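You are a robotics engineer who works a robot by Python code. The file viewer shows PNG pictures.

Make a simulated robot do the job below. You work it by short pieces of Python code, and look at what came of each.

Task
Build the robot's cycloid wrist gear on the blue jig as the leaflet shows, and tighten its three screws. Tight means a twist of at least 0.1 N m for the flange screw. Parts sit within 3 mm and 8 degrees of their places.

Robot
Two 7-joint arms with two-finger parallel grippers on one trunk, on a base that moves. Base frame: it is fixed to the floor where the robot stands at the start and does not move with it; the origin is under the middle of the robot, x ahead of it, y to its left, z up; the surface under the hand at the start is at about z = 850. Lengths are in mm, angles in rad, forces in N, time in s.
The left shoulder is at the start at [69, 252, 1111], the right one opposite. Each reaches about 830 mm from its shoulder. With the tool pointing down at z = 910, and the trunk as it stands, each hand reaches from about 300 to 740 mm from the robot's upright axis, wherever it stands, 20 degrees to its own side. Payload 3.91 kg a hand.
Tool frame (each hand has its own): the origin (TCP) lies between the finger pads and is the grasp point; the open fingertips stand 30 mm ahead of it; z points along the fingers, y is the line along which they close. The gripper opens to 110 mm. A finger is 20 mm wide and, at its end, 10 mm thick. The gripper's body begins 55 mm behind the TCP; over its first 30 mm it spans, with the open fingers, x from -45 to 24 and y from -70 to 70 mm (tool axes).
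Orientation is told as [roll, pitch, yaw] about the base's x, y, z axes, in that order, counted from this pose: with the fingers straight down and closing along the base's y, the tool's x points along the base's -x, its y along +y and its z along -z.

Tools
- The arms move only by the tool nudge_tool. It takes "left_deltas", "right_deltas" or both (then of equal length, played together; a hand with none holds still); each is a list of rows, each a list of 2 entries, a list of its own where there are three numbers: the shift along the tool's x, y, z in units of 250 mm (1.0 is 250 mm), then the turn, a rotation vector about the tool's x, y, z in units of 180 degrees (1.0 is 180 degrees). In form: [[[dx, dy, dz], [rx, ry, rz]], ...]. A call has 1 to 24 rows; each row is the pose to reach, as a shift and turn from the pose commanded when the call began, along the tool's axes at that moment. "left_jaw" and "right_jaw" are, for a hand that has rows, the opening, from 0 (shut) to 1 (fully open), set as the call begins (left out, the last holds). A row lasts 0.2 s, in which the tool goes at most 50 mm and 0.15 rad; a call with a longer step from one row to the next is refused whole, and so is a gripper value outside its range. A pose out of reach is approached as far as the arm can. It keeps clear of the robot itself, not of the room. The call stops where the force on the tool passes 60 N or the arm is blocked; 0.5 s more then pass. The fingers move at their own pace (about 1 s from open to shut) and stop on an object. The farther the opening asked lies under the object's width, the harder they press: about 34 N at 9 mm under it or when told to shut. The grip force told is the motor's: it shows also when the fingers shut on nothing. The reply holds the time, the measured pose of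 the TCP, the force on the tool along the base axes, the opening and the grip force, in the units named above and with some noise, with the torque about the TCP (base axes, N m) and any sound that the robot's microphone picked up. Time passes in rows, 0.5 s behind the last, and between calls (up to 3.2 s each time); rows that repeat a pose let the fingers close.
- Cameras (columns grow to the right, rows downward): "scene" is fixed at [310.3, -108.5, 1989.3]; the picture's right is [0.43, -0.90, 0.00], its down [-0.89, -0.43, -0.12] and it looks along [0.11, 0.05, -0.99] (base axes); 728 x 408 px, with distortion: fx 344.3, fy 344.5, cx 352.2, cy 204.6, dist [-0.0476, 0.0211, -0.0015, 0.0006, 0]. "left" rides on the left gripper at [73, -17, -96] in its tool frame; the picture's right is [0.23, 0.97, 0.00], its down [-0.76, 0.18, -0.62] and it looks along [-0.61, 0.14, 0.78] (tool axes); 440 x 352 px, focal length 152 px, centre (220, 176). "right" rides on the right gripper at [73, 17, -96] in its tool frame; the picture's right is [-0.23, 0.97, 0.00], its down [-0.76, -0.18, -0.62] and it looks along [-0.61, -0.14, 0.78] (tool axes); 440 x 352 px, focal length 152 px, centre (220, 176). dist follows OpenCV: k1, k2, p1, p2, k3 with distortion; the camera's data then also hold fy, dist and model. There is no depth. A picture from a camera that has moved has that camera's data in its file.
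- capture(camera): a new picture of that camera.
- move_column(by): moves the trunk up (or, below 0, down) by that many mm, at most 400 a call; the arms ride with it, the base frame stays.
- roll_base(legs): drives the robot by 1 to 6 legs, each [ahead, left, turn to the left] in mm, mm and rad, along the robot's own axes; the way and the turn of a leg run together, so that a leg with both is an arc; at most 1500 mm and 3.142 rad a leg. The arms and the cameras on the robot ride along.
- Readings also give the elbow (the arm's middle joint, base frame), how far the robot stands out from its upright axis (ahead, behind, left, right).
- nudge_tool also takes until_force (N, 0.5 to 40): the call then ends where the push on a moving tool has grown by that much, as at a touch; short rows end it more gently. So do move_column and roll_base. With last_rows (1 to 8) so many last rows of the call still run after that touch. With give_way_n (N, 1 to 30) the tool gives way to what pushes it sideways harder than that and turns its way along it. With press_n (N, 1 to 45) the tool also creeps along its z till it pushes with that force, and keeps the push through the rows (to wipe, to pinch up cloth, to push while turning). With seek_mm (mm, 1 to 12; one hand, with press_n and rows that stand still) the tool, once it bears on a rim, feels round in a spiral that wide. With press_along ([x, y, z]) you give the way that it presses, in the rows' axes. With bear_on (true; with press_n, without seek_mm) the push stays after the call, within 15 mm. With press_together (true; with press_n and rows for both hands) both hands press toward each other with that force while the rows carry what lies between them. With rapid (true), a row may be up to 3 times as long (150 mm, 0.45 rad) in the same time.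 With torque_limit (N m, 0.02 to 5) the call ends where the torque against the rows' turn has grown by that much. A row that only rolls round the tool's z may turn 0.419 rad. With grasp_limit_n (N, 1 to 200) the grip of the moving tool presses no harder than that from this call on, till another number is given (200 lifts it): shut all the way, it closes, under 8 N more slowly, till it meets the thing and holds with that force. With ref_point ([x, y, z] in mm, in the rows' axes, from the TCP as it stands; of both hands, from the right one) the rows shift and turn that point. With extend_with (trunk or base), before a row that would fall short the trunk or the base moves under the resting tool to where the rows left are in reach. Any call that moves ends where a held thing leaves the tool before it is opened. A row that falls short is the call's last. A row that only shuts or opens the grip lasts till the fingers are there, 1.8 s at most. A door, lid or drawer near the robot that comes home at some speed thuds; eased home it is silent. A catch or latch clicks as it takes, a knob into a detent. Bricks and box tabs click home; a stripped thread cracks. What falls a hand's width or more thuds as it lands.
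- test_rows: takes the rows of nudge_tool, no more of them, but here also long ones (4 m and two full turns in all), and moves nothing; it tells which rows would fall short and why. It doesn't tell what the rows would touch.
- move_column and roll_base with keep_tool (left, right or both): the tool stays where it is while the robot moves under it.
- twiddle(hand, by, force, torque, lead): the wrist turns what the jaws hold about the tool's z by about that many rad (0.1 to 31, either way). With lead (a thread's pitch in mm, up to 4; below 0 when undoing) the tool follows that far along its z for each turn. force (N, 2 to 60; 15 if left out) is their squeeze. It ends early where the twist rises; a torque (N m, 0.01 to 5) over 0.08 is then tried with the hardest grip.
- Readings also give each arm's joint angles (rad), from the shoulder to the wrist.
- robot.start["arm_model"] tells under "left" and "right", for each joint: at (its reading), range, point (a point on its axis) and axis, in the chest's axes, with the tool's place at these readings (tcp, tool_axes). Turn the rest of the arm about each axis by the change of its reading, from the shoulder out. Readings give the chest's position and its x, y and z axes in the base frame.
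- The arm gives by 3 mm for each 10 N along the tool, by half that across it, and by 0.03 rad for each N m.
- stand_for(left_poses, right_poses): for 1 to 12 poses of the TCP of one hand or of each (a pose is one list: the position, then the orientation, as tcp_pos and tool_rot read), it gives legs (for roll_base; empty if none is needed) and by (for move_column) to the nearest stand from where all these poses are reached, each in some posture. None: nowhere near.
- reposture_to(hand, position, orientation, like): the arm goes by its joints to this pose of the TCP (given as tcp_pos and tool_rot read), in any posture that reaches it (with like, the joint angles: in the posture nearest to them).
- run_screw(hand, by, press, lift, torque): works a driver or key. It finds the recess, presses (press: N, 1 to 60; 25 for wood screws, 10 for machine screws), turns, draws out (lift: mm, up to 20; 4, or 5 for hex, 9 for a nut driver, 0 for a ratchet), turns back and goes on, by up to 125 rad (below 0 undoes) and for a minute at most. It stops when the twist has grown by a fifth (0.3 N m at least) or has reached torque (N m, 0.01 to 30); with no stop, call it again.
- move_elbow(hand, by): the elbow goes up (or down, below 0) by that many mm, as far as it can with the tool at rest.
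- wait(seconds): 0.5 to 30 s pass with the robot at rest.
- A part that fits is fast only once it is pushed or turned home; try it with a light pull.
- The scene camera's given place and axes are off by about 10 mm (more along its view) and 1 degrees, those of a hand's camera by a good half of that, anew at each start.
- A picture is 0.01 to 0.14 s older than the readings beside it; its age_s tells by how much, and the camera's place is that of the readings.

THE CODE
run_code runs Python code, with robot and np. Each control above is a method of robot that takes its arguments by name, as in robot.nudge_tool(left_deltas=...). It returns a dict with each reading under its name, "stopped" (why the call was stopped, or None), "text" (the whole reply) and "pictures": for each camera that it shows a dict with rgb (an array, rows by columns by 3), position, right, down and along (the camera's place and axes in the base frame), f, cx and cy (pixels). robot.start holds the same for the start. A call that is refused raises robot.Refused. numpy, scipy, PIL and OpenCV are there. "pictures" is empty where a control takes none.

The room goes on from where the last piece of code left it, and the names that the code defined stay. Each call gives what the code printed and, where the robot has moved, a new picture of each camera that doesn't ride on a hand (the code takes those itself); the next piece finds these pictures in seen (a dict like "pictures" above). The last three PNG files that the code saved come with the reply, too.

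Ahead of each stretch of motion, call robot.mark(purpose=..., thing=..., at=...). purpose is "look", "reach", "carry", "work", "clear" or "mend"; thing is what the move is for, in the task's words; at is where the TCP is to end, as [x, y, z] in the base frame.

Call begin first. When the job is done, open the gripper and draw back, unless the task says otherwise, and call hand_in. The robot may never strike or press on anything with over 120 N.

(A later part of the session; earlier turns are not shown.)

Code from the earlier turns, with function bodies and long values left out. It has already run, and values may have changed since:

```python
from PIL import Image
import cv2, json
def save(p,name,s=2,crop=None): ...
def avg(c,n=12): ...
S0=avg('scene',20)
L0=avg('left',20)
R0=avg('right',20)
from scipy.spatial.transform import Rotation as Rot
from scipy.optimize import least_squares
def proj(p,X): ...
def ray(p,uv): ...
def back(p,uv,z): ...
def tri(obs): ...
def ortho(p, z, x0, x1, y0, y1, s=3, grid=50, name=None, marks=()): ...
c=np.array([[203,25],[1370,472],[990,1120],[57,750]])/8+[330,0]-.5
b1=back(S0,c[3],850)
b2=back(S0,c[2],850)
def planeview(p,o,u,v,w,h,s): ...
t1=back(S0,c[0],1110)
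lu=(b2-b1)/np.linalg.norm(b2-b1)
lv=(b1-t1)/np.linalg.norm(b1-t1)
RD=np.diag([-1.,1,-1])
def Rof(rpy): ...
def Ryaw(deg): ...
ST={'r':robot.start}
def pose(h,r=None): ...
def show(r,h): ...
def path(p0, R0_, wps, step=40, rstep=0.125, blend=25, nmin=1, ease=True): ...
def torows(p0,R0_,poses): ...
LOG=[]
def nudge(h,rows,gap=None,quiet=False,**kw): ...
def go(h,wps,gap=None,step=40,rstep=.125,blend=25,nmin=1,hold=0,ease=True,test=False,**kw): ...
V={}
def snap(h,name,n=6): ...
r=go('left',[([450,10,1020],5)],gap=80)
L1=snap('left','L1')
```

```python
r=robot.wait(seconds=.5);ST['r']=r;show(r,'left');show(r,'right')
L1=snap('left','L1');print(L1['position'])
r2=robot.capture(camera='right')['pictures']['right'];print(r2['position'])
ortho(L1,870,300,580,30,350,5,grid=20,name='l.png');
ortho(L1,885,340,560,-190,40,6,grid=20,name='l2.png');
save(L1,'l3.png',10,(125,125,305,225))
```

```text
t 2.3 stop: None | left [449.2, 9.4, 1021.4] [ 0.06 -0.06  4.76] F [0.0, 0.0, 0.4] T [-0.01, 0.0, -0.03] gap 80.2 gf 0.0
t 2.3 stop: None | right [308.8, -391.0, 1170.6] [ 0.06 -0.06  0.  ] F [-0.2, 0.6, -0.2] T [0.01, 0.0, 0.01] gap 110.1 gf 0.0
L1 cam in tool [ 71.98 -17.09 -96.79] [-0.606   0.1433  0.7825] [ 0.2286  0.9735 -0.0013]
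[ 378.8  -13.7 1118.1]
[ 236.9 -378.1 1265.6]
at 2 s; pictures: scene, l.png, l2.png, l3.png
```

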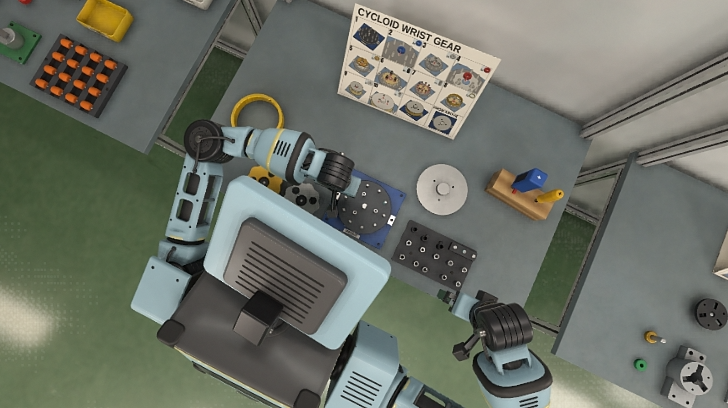

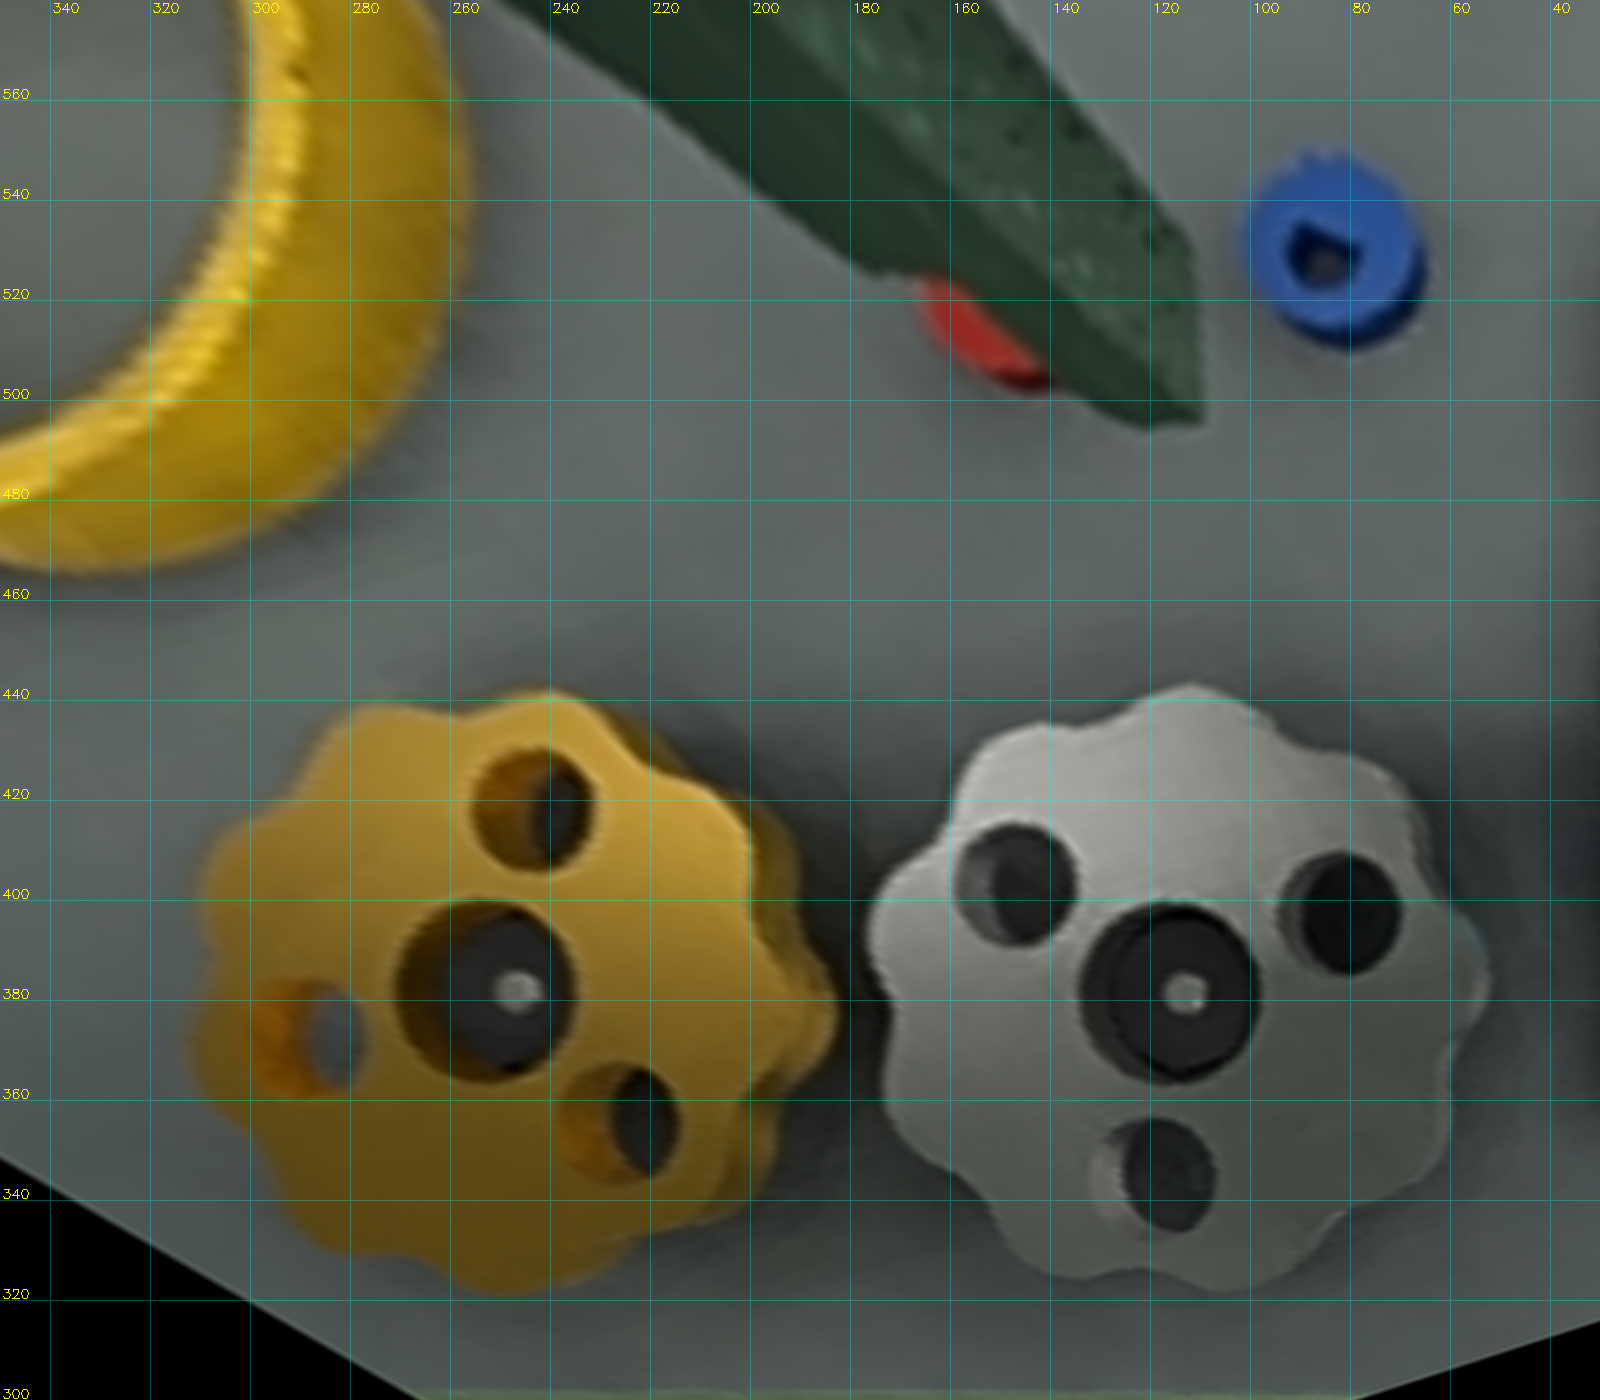

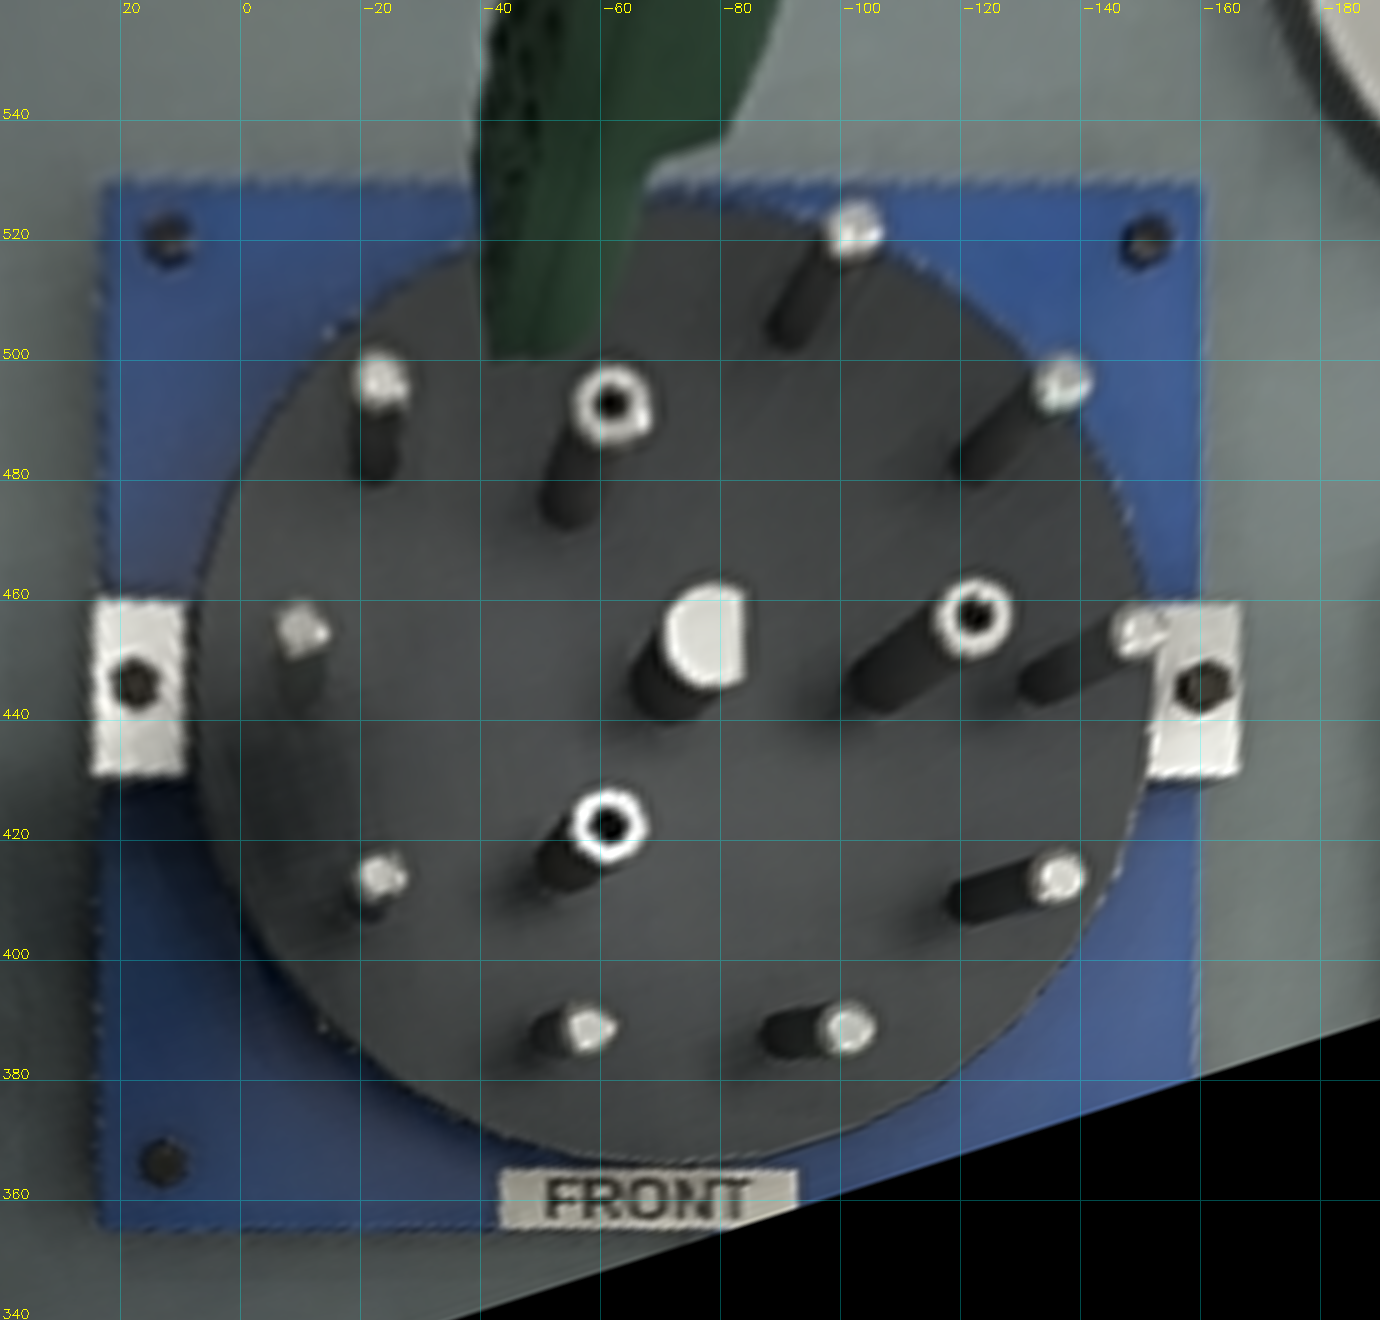

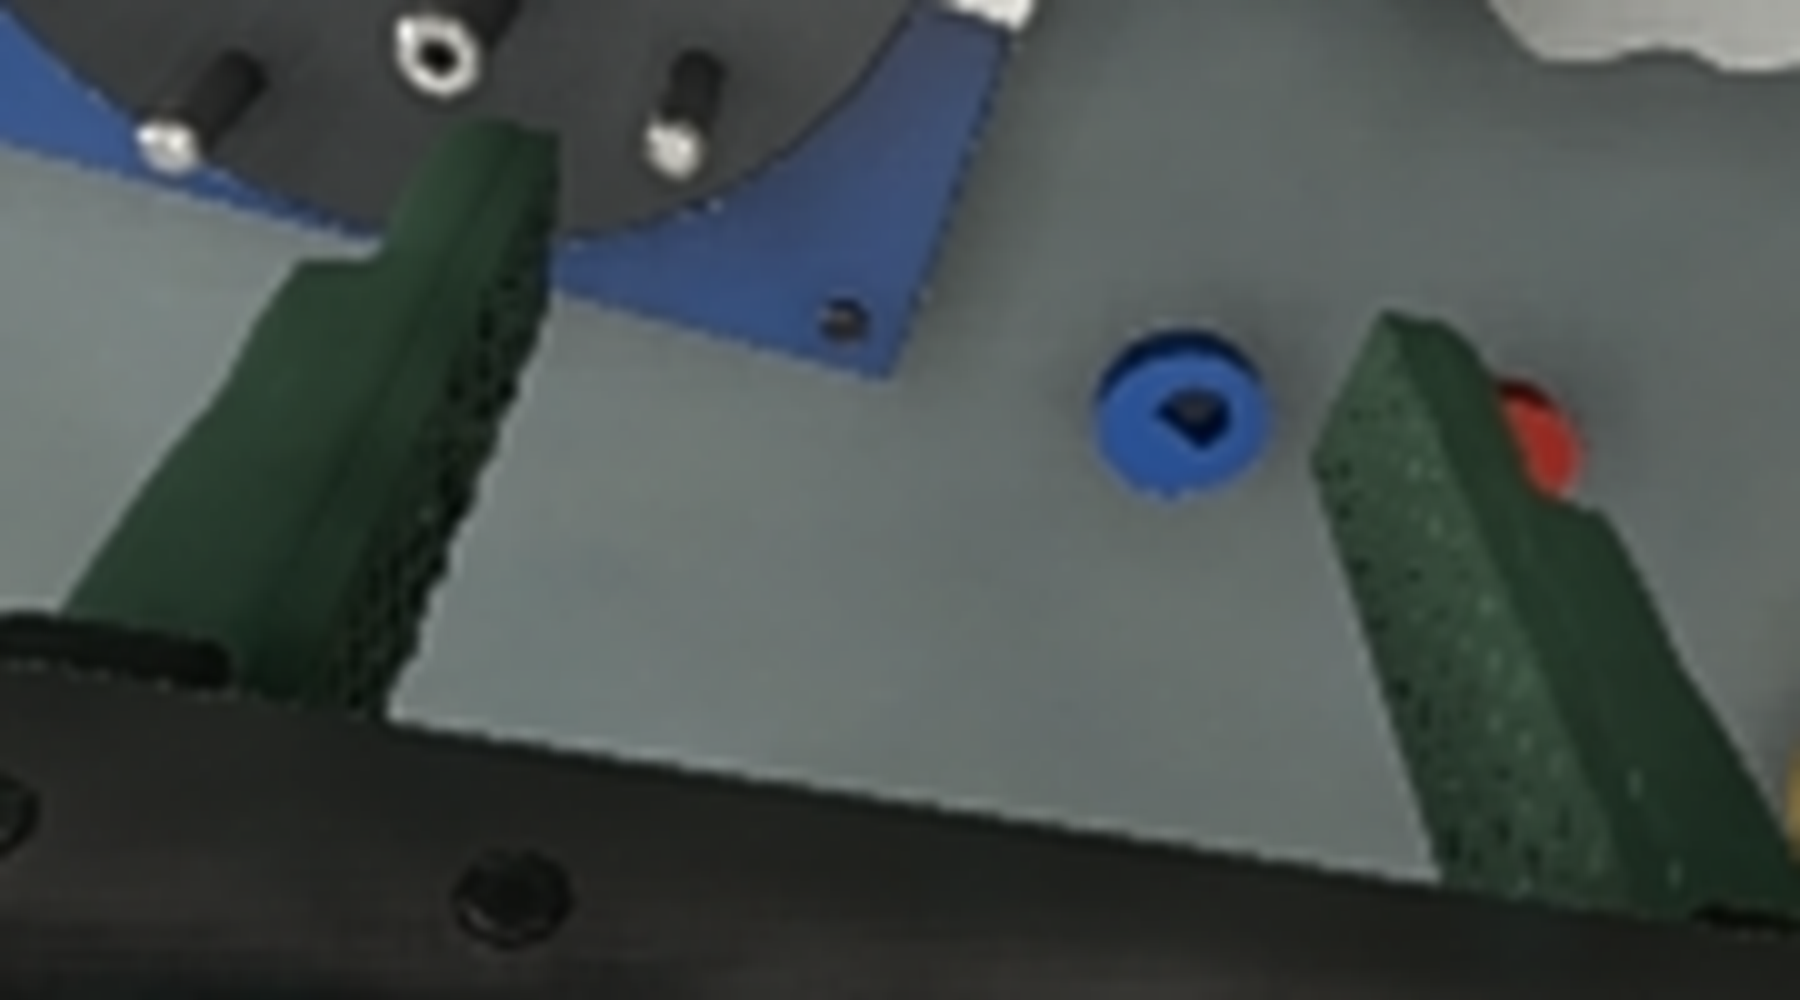

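```python
robot.mark(purpose='reach',thing='blue cam',at=[533,87,925])
r=go('left',[([533,87,925],35)],gap=56)
L2=snap('left','L2');save(L2,'l.png',3.5)
ortho(L2,860,490,580,40,200,9,grid=10,name='l2.png');
```

```text
t 3.9 stop: None | left [533.9, 89.3, 925.1] [ 0.23  0.23 35.07] F [-0.3, -0.7, -0.3] T [-0.03, 0.01, 0.04] gap 55.9 gf 0.0
   > left joints allow a turn about the tool's z of: [4.712, -1.222]
L2 cam in tool [ 73.29 -17.35 -93.48] [-0.6066  0.1446  0.7817] [ 0.2303  0.9731 -0.0013]
at 4 s; pictures: scene, l.png, l2.png
```

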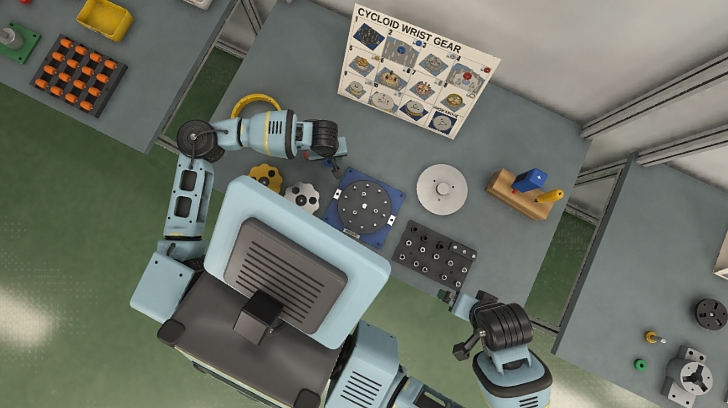

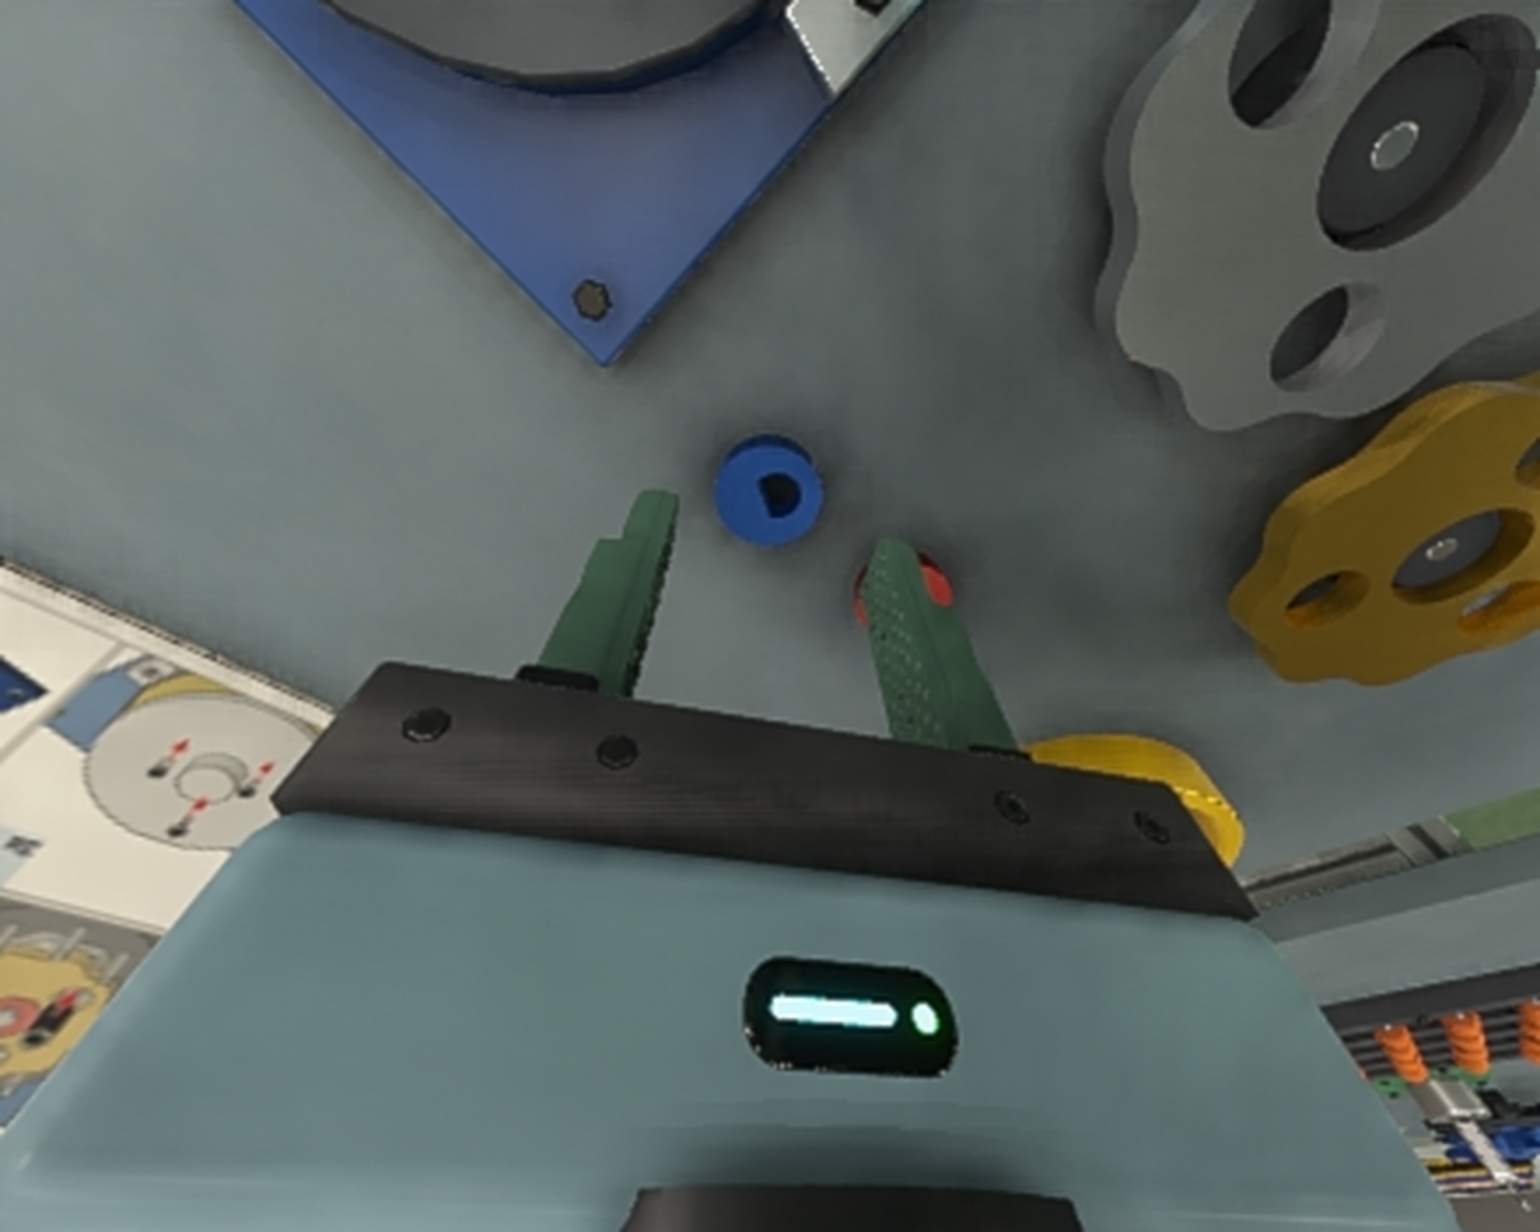

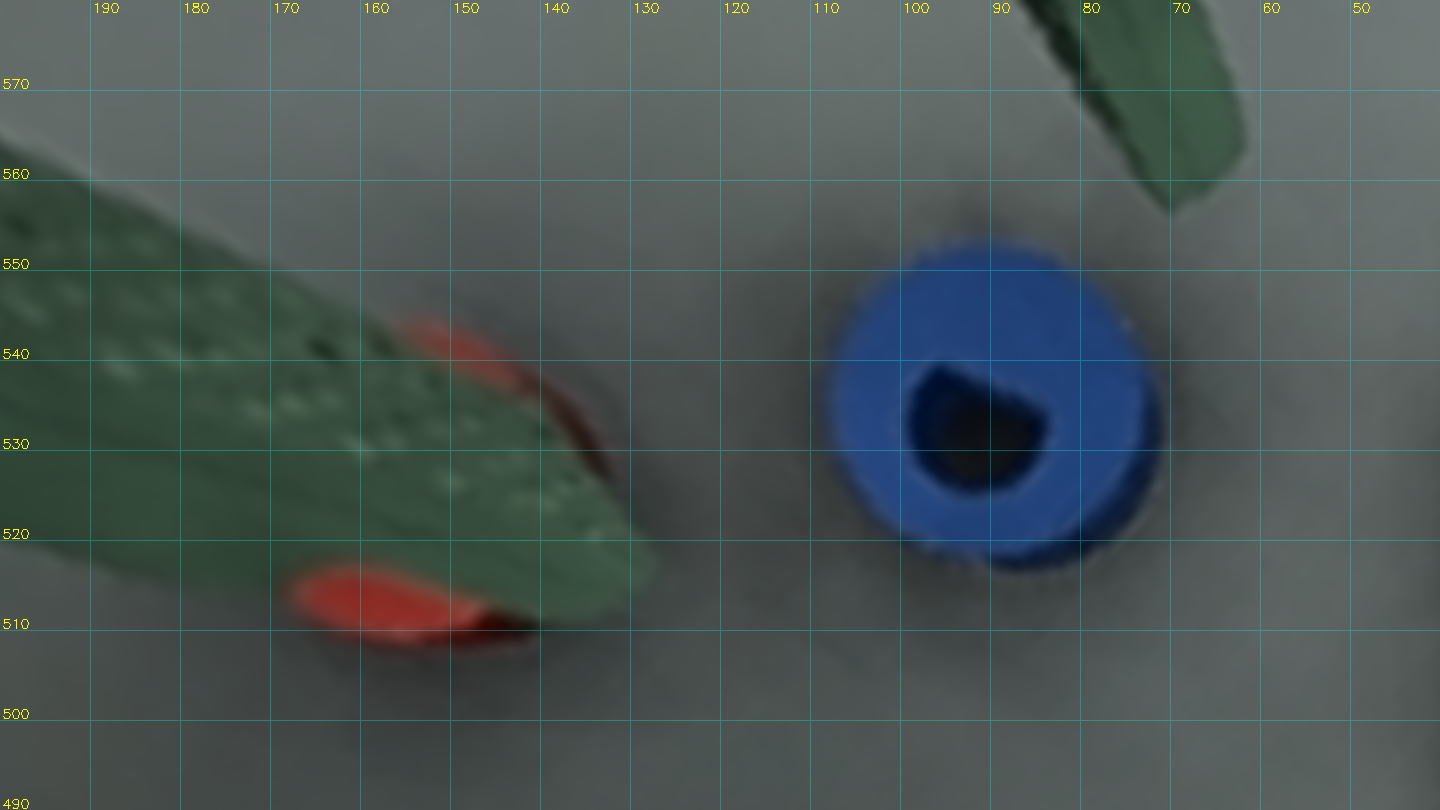

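```python
PXOFF=0.5
def samp(p,X):
    uv=(proj(p,X)-PXOFF).astype(np.float32); sh=uv.shape[:-1]
    uv2=uv.reshape(sh[0],-1,2) if len(sh)>1 else uv[None]
    o=cv2.remap(p['f32'],uv2[...,0].copy(),uv2[...,1].copy(),cv2.INTER_CUBIC,borderMode=cv2.BORDER_REPLICATE)
    return o.reshape(*sh,3)
def toolview(p,plane,val,a0,a1,b0,b1,s=8,gain=1.8):
    a=a0+(np.arange(int((a1-a0)*s))+.5)/s;b=b0+(np.arange(int((b1-b0)*s))+.5)/s
    A,B=np.meshgrid(a,b)
    T={'x':np.stack([A*0+val,A,B],-1),'y':np.stack([A,A*0+val,B],-1),'z':np.stack([B,A,A*0+val],-1)}[plane]
    im=np.clip(samp(p,p['tcp']+T@p['R'].T)*gain,0,255).astype(np.uint8).copy();ov=im.copy()
    for x in np.arange(np.ceil(a0/10)*10,a1,10):
        c=int((x-a0)*s);cv2.line(ov,(c,0),(c,im.shape[0]),(0,255,255),1);cv2.putText(im,str(int(x)),(c+2,12),0,.45,(255,255,0),1)
    for x in np.arange(np.ceil(b0/10)*10,b1,10):
        c=int((x-b0)*s);cv2.line(ov,(0,c),(im.shape[1],c),(0,255,255),1);cv2.putText(im,str(int(x)),(2,c-2),0,.45,(255,255,0),1)
    return cv2.addWeighted(im,.7,ov,.3,0)
Image.fromarray(np.vstack([toolview(p,'x',10,-85,85,-20,45) for p in (L0,L1,L2)])).save('l.png')
Image.fromarray(np.hstack([toolview(p,'y',p['gap']/2,-30,30,-30,45) for p in (L0,L1,L2)])).save('l2.png')
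ortho(L2,870,340,560,-40,320,4.5,grid=20,name='l3.png');
```

```text
at 4 s; pictures: l.png, l2.png, l3.png
```

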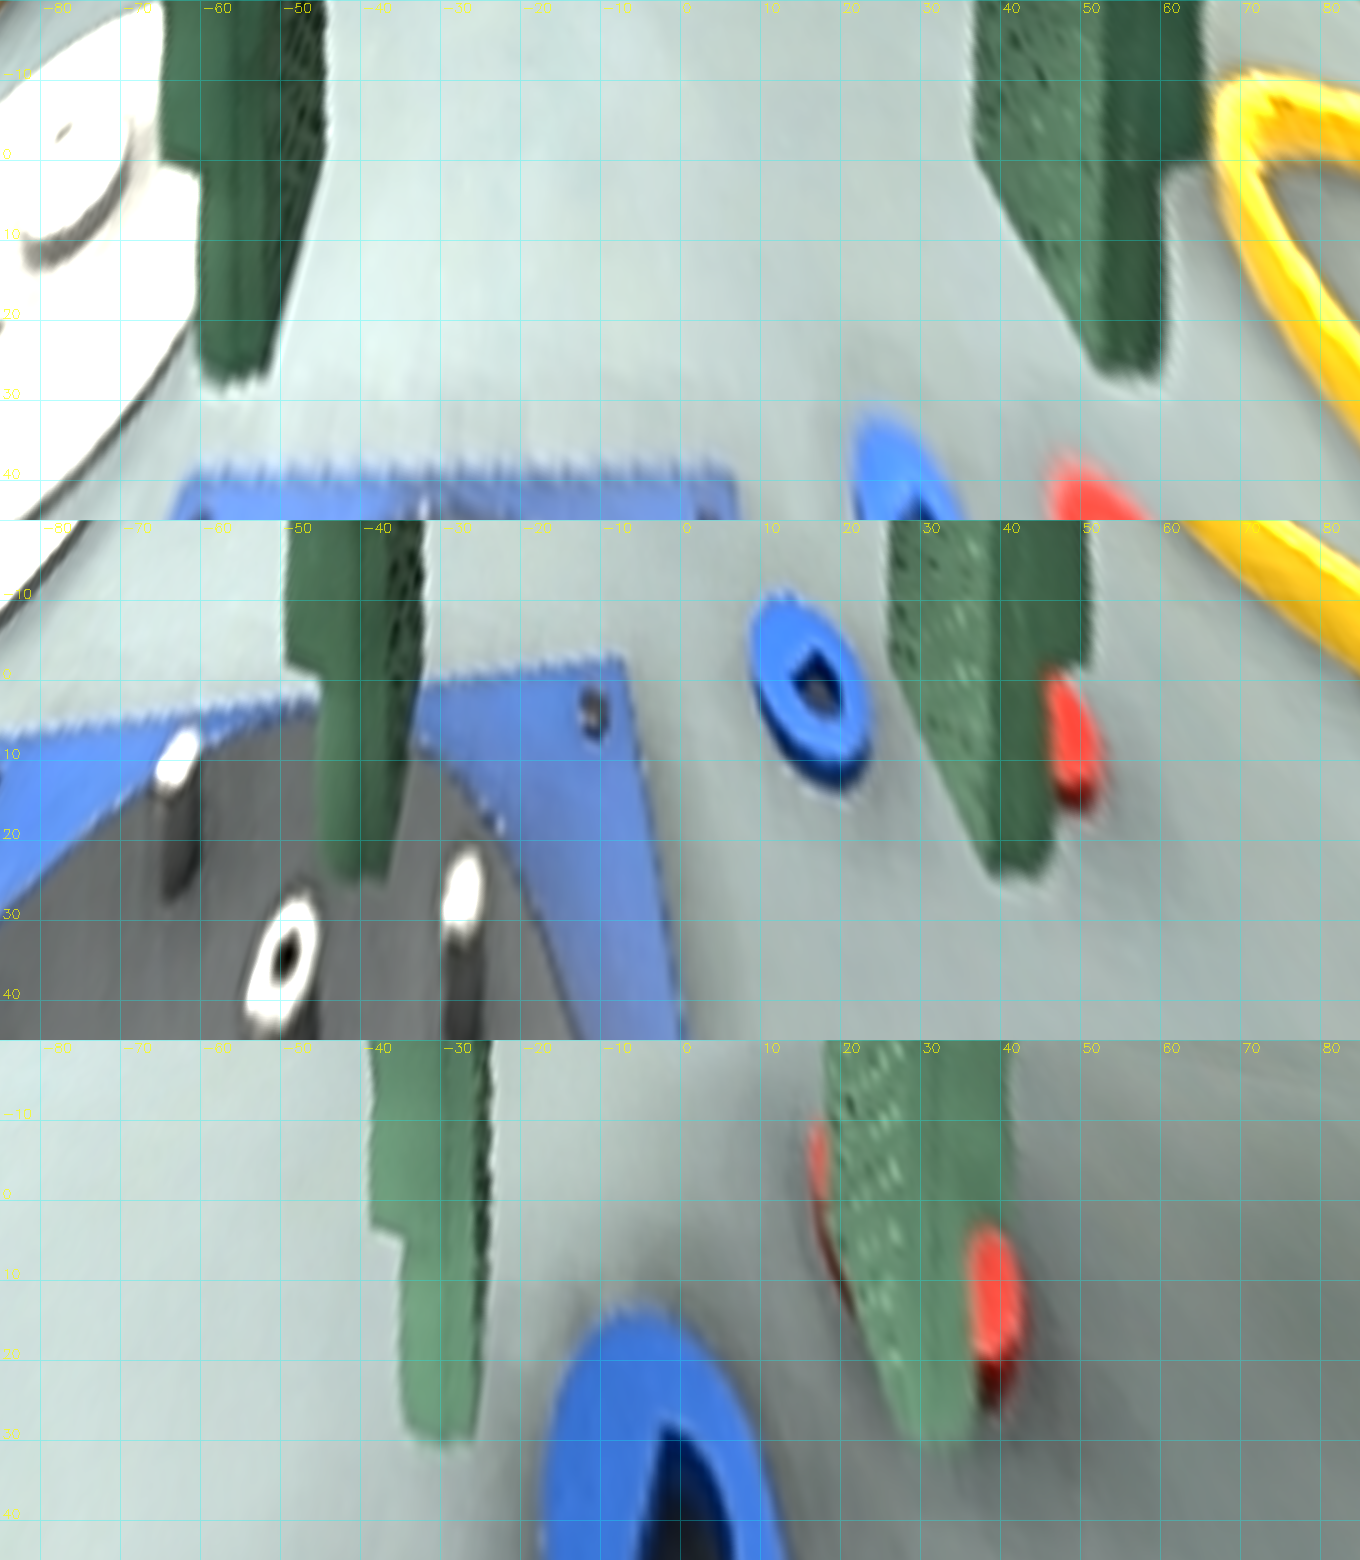

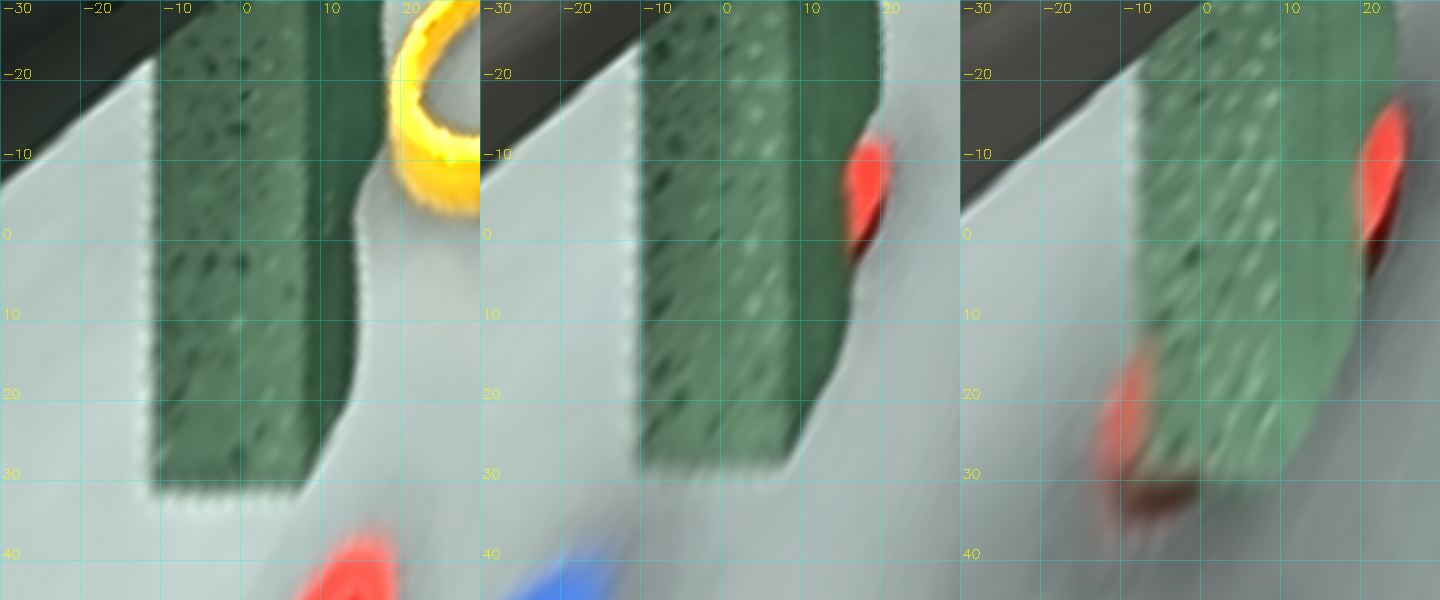

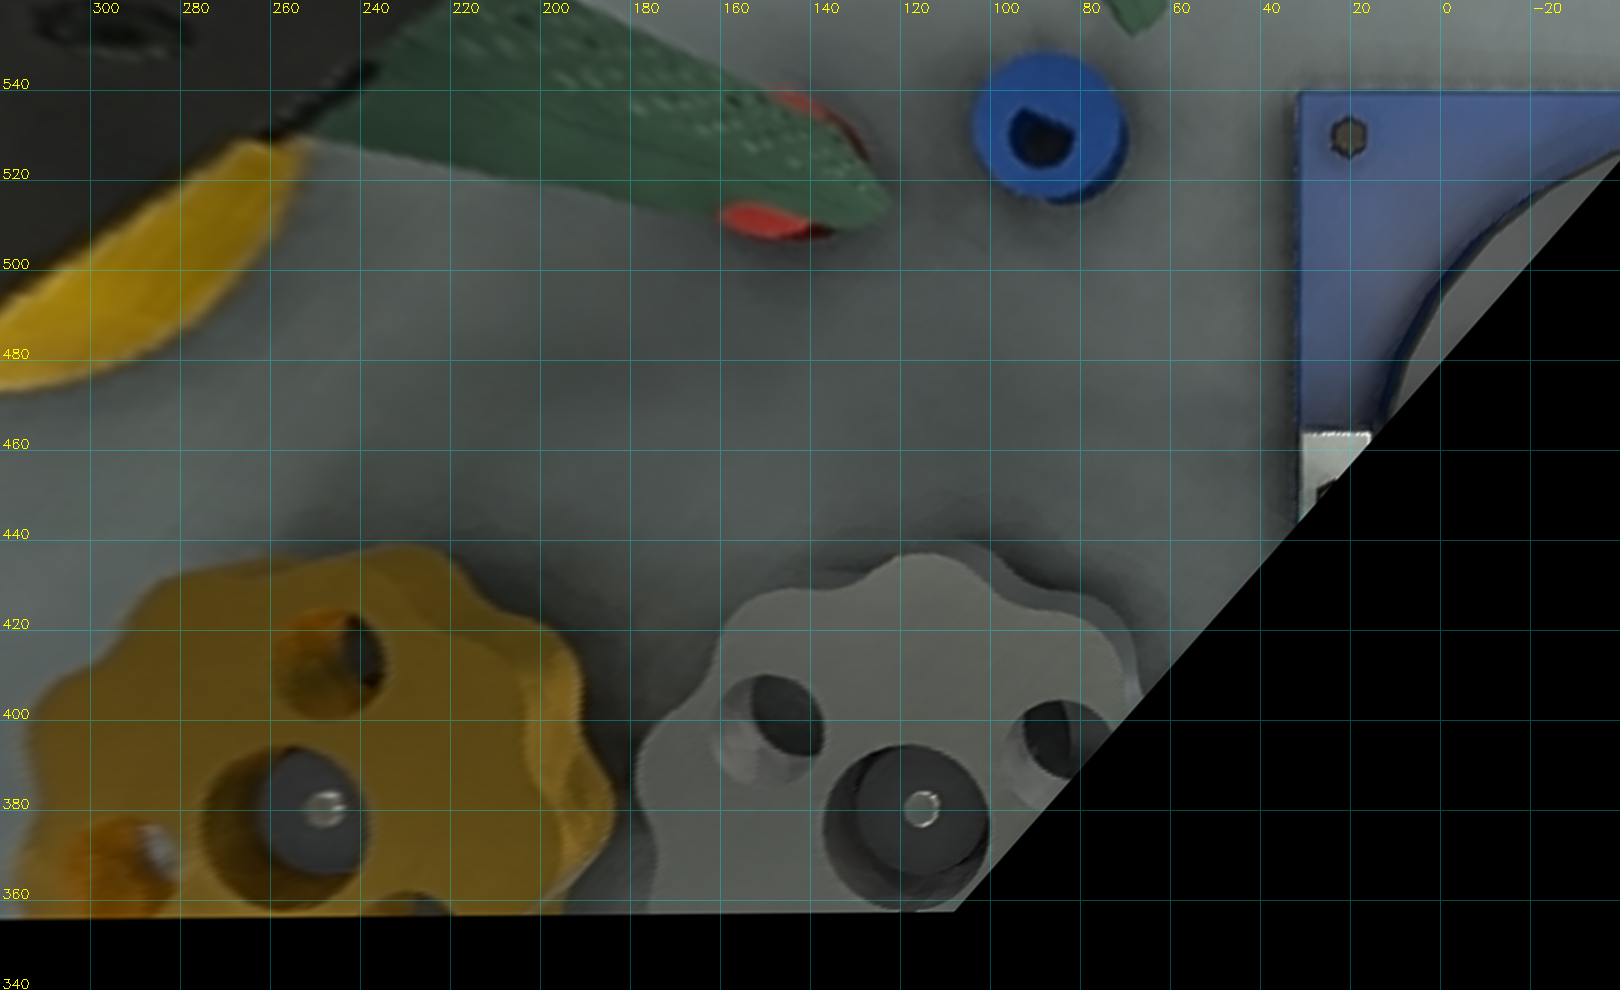

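```python
def fitc(p,c,z,r,sign=0,ch=None,w=2.5,arcs=None,fixr=False,it=3,dbg=False):
    # sign +1: brighter outward, -1: darker outward
    c=np.array(c[:2],float);th=np.radians(np.arange(0,360,5.))
    if arcs is not None:
        d=np.degrees(th);th=th[np.any([((d-a)%360)<=((b-a)%360) for a,b in arcs],0)]
    U=np.stack([np.cos(th),np.sin(th)],-1);r0=r
    for k in range(it):
        rr=r+np.arange(-w,w+.01,.1)
        XY=c+U[:,None,:]*rr[None,:,None]
        I=samp(p,np.concatenate([XY,np.full(XY.shape[:2]+(1,),z)],-1))
        from scipy.ndimage import gaussian_filter1d as gf
        if ch is None and sign==0: G=np.linalg.norm(gf(I,4,axis=1,order=1,mode='nearest'),axis=-1)
        else:
            g=I@np.array(ch if ch is not None else [1/3]*3);G=gf(g,4,axis=1,order=1,mode='nearest');G=G*sign if sign else abs(G)
        j=G.argmax(1);m=G.max(1)
        re=np.array([(rr*np.clip(G[i]-.6*m[i],0,None)*(abs(rr-rr[j[i]])<2)).sum()/max(1e-9,(np.clip(G[i]-.6*m[i],0,None)*(abs(rr-rr[j[i]])<2)).sum()) for i in range(len(th))])
        ok=(m>.3*np.median(m))&(m>0)&(j>0)&(j<len(rr)-1)
        if ok.sum()<6: return None
        pts=(c+U*re[:,None])[ok]
        f=lambda q:np.linalg.norm(pts-q[:2],axis=1)-(r0 if fixr else q[2])
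        s=least_squares(f,[*c,r],loss='cauchy',f_scale=.3);c=s.x[:2];r=r0 if fixr else s.x[2]
        w=max(1.5,w*.7)
    res=np.sqrt(np.median(f(s.x)**2))
    return dict(c=np.r_[c,z],r=r,res=res,n=int(ok.sum()),uv=proj(p,np.r_[c,z]),pts=pts)
def blob(p,c,z,r,sign=1,search=5):
    # coarse search for a disc brighter (sign 1) or darker (-1) than its surround
    s=3;R=search+r+3;a=np.arange(-R,R+.01,1/s);X,Y=np.meshgrid(c[0]+a,c[1]+a,indexing='ij')
    g=samp(p,np.stack([X,Y,X*0+z],-1)).mean(-1)*sign
    k=np.arange(-(r+2.5),r+2.51,1/s);D=np.hypot(*np.meshgrid(k,k));K=(D<r)/(D<r).sum()-((D>r)&(D<r+2.5))/((D>r)&(D<r+2.5)).sum()
    o=cv2.filter2D(g.astype(np.float32),-1,K.astype(np.float32));o[np.hypot(X-c[0],Y-c[1])>search]=-1e9
    i=np.unravel_index(o.argmax(),o.shape);return np.array([X[i],Y[i]])
OBS={}  # (view,feature)->uv
F0={}
def meas(vn,name,c,z,r,sign,search=4,cam=None,**kw):
    p=cam or V[vn]
    if search: c=blob(p,c,z,r,-sign,search)
    f=fitc(p,c,z,r,sign,**kw)
    if f is None: print(vn,name,'fail');return
    OBS[vn,name]=f['uv'];F0.setdefault(name,f['c'])
    print(vn,name,f['c'].round(2),'r %.2f res %.2f n %d'%(f['r'],f['res'],f['n']));return f
JC=np.array([450.5,-77.])
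for vn in('L0','L1'):
    for k in range(10):
        if (vn,k)==('L1',8): continue
        a=np.radians(90+36*k);meas(vn,'pin%d'%k,JC+66*np.array([np.cos(a),np.sin(a)]),895,4,-1,6)
    for k in range(3):
        a=np.radians(-90+120*k);meas(vn,'post%d'%k,JC+37*np.array([np.cos(a),np.sin(a)]),900,6,-1,6)
    for k,c in enumerate([(536,15),(536,-168),(365,15),(365,-168)]):
        if (vn,k)==('L1',3): continue
        meas(vn,'bolt%d'%k,c,856,4.3,1,6)
meas('L2','bolt0',(534,18),856,4.3,1,6)
for vn in('L0','L1','L2'):
    meas(vn,'gs',(381,114),868,4,-1,5);meas(vn,'ys',(381,248),868,4,-1,5)
    meas(vn,'blue',(535,89),860,17.5,-1,0,ch=[-1,0,1],w=4)
    meas(vn,'gc',(381,112),880,17.7,1,6,w=2) 
    meas(vn,'gh',(402,143),880,12,1,6,w=2)
    meas(vn,'yc',(381,243),880,17.7,1,6,w=2)
    meas(vn,'yh',(417,234),880,12,1,6,w=2)
ortho(L2,880,340,460,40,320,5.5,grid=20,name='l3.png');ortho(L1,880,310,460,40,320,5.5,grid=20,name='l2.png');ortho(L0,880,310,460,40,320,5.5,grid=20,name='l1.png');
```

```text
L0 pin0 [452.38  -9.68 895.  ] r 3.18 res 0.11 n 72
L0 pin1 [412.79 -22.66 895.  ] r 3.06 res 0.12 n 72
L0 pin2 [388.21 -55.84 895.  ] r 3.44 res 0.12 n 72
L0 pin3 [387.85 -96.74 895.  ] r 3.59 res 0.18 n 72
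L0 pin4 [ 412.58 -130.25  895.  ] r 3.59 res 0.07 n 72
L0 pin5 [ 451.76 -142.99  895.  ] r 3.47 res 0.09 n 72
L0 pin6 [ 490.78 -130.59  895.  ] r 3.81 res 0.08 n 72
L0 pin7 [515.35 -96.88 895.  ] r 3.87 res 0.06 n 72
L0 pin8 [515.48 -56.56 895.  ] r 4.19 res 0.12 n 72
L0 pin9 [491.68 -23.   895.  ] r 3.54 res 0.09 n 72
L0 post0 [ 452.54 -113.74  900.  ] r 5.85 res 0.13 n 72
L0 post1 [484.87 -57.81 900.  ] r 6.00 res 0.17 n 72
L0 post2 [419.96 -57.58 900.  ] r 5.72 res 0.18 n 72
L0 bolt0 [537.89  15.6  856.  ] r 4.81 res 0.15 n 72
L0 bolt1 [ 537.42 -167.44  856.  ] r 5.13 res 0.14 n 72
L0 bolt2 [364.93  16.7  856.  ] r 4.18 res 0.10 n 72
L0 bolt3 [ 364.36 -167.25  856.  ] r 4.78 res 0.14 n 72
L1 pin0 [452.13  -9.81 895.  ] r 3.67 res 0.18 n 72
L1 pin1 [412.88 -22.22 895.  ] r 3.01 res 0.14 n 72
L1 pin2 [388.19 -55.8  895.  ] r 3.17 res 0.13 n 72
L1 pin3 [388.09 -97.44 895.  ] r 3.38 res 0.13 n 72
L1 pin4 [ 412.44 -131.32  895.  ] r 3.37 res 0.08 n 72
L1 pin5 [ 451.51 -143.77  895.  ] r 3.22 res 0.34 n 68
L1 pin6 [ 491.81 -131.47  895.  ] r 4.14 res 0.24 n 72
L1 pin7 [516.44 -98.07 895.  ] r 4.13 res 0.10 n 72
L1 pin9 [492.44 -22.19 895.  ] r 3.66 res 0.19 n 72
L1 post0 [ 452.49 -114.9   900.  ] r 5.69 res 0.15 n 72
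L1 post1 [485.65 -58.29 900.  ] r 5.85 res 0.10 n 72
L1 post2 [419.95 -57.78 900.  ] r 5.55 res 0.12 n 72
L1 bolt0 [537.91  16.18 856.  ] r 5.04 res 0.11 n 69
L1 bolt1 [ 537.78 -167.4   856.  ] r 4.92 res 0.19 n 72
L1 bolt2 [364.69  16.93 856.  ] r 4.62 res 0.15 n 72
L2 bolt0 [533.76  18.98 856.  ] r 4.78 res 0.18 n 72
L0 gs [381.75 114.1  868.  ] r 3.97 res 0.09 n 72
L0 ys [382.08 248.93 868.  ] r 3.73 res 0.10 n 72
L0 blue [538.41  88.46 860.  ] r 17.83 res 0.36 n 72
L0 gc [381.37 111.71 880.  ] r 17.50 res 0.12 n 72
L0 gh [402.42 141.71 880.  ] r 11.87 res 0.10 n 72
L0 yc [381.86 244.49 880.  ] r 17.45 res 0.13 n 72
L0 yh [417.03 235.44 880.  ] r 11.79 res 0.10 n 72
L1 gs [381.65 115.   868.  ] r 4.12 res 0.10 n 72
L1 ys [382.08 250.13 868.  ] r 4.14 res 0.14 n 72
L1 blue [538.23  89.19 860.  ] r 17.92 res 0.24 n 72
L1 gc [381.44 111.88 880.  ] r 17.59 res 0.12 n 72
L1 gh [402.36 141.61 880.  ] r 11.94 res 0.12 n 72
L1 yc [381.87 243.68 880.  ] r 17.60 res 0.10 n 72
L1 yh [416.78 234.57 880.  ] r 11.89 res 0.11 n 72
L2 gs [378.82 116.23 868.  ] r 4.07 res 0.11 n 72
L2 ys [378.73 250.75 868.  ] r 4.20 res 0.21 n 72
L2 blue [535.36  90.91 860.  ] r 17.50 res 0.13 n 72
L2 gc [383.28 112.79 880.  ] r 17.27 res 0.06 n 71
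L2 gh [403.34 141.62 880.  ] r 11.74 res 0.08 n 48
L2 yc [383.14 241.55 880.  ] r 17.24 res 0.13 n 72
L2 yh [417.   232.59 880.  ] r 11.61 res 0.18 n 70
at 4 s; pictures: l3.png, l2.png, l1.png
```

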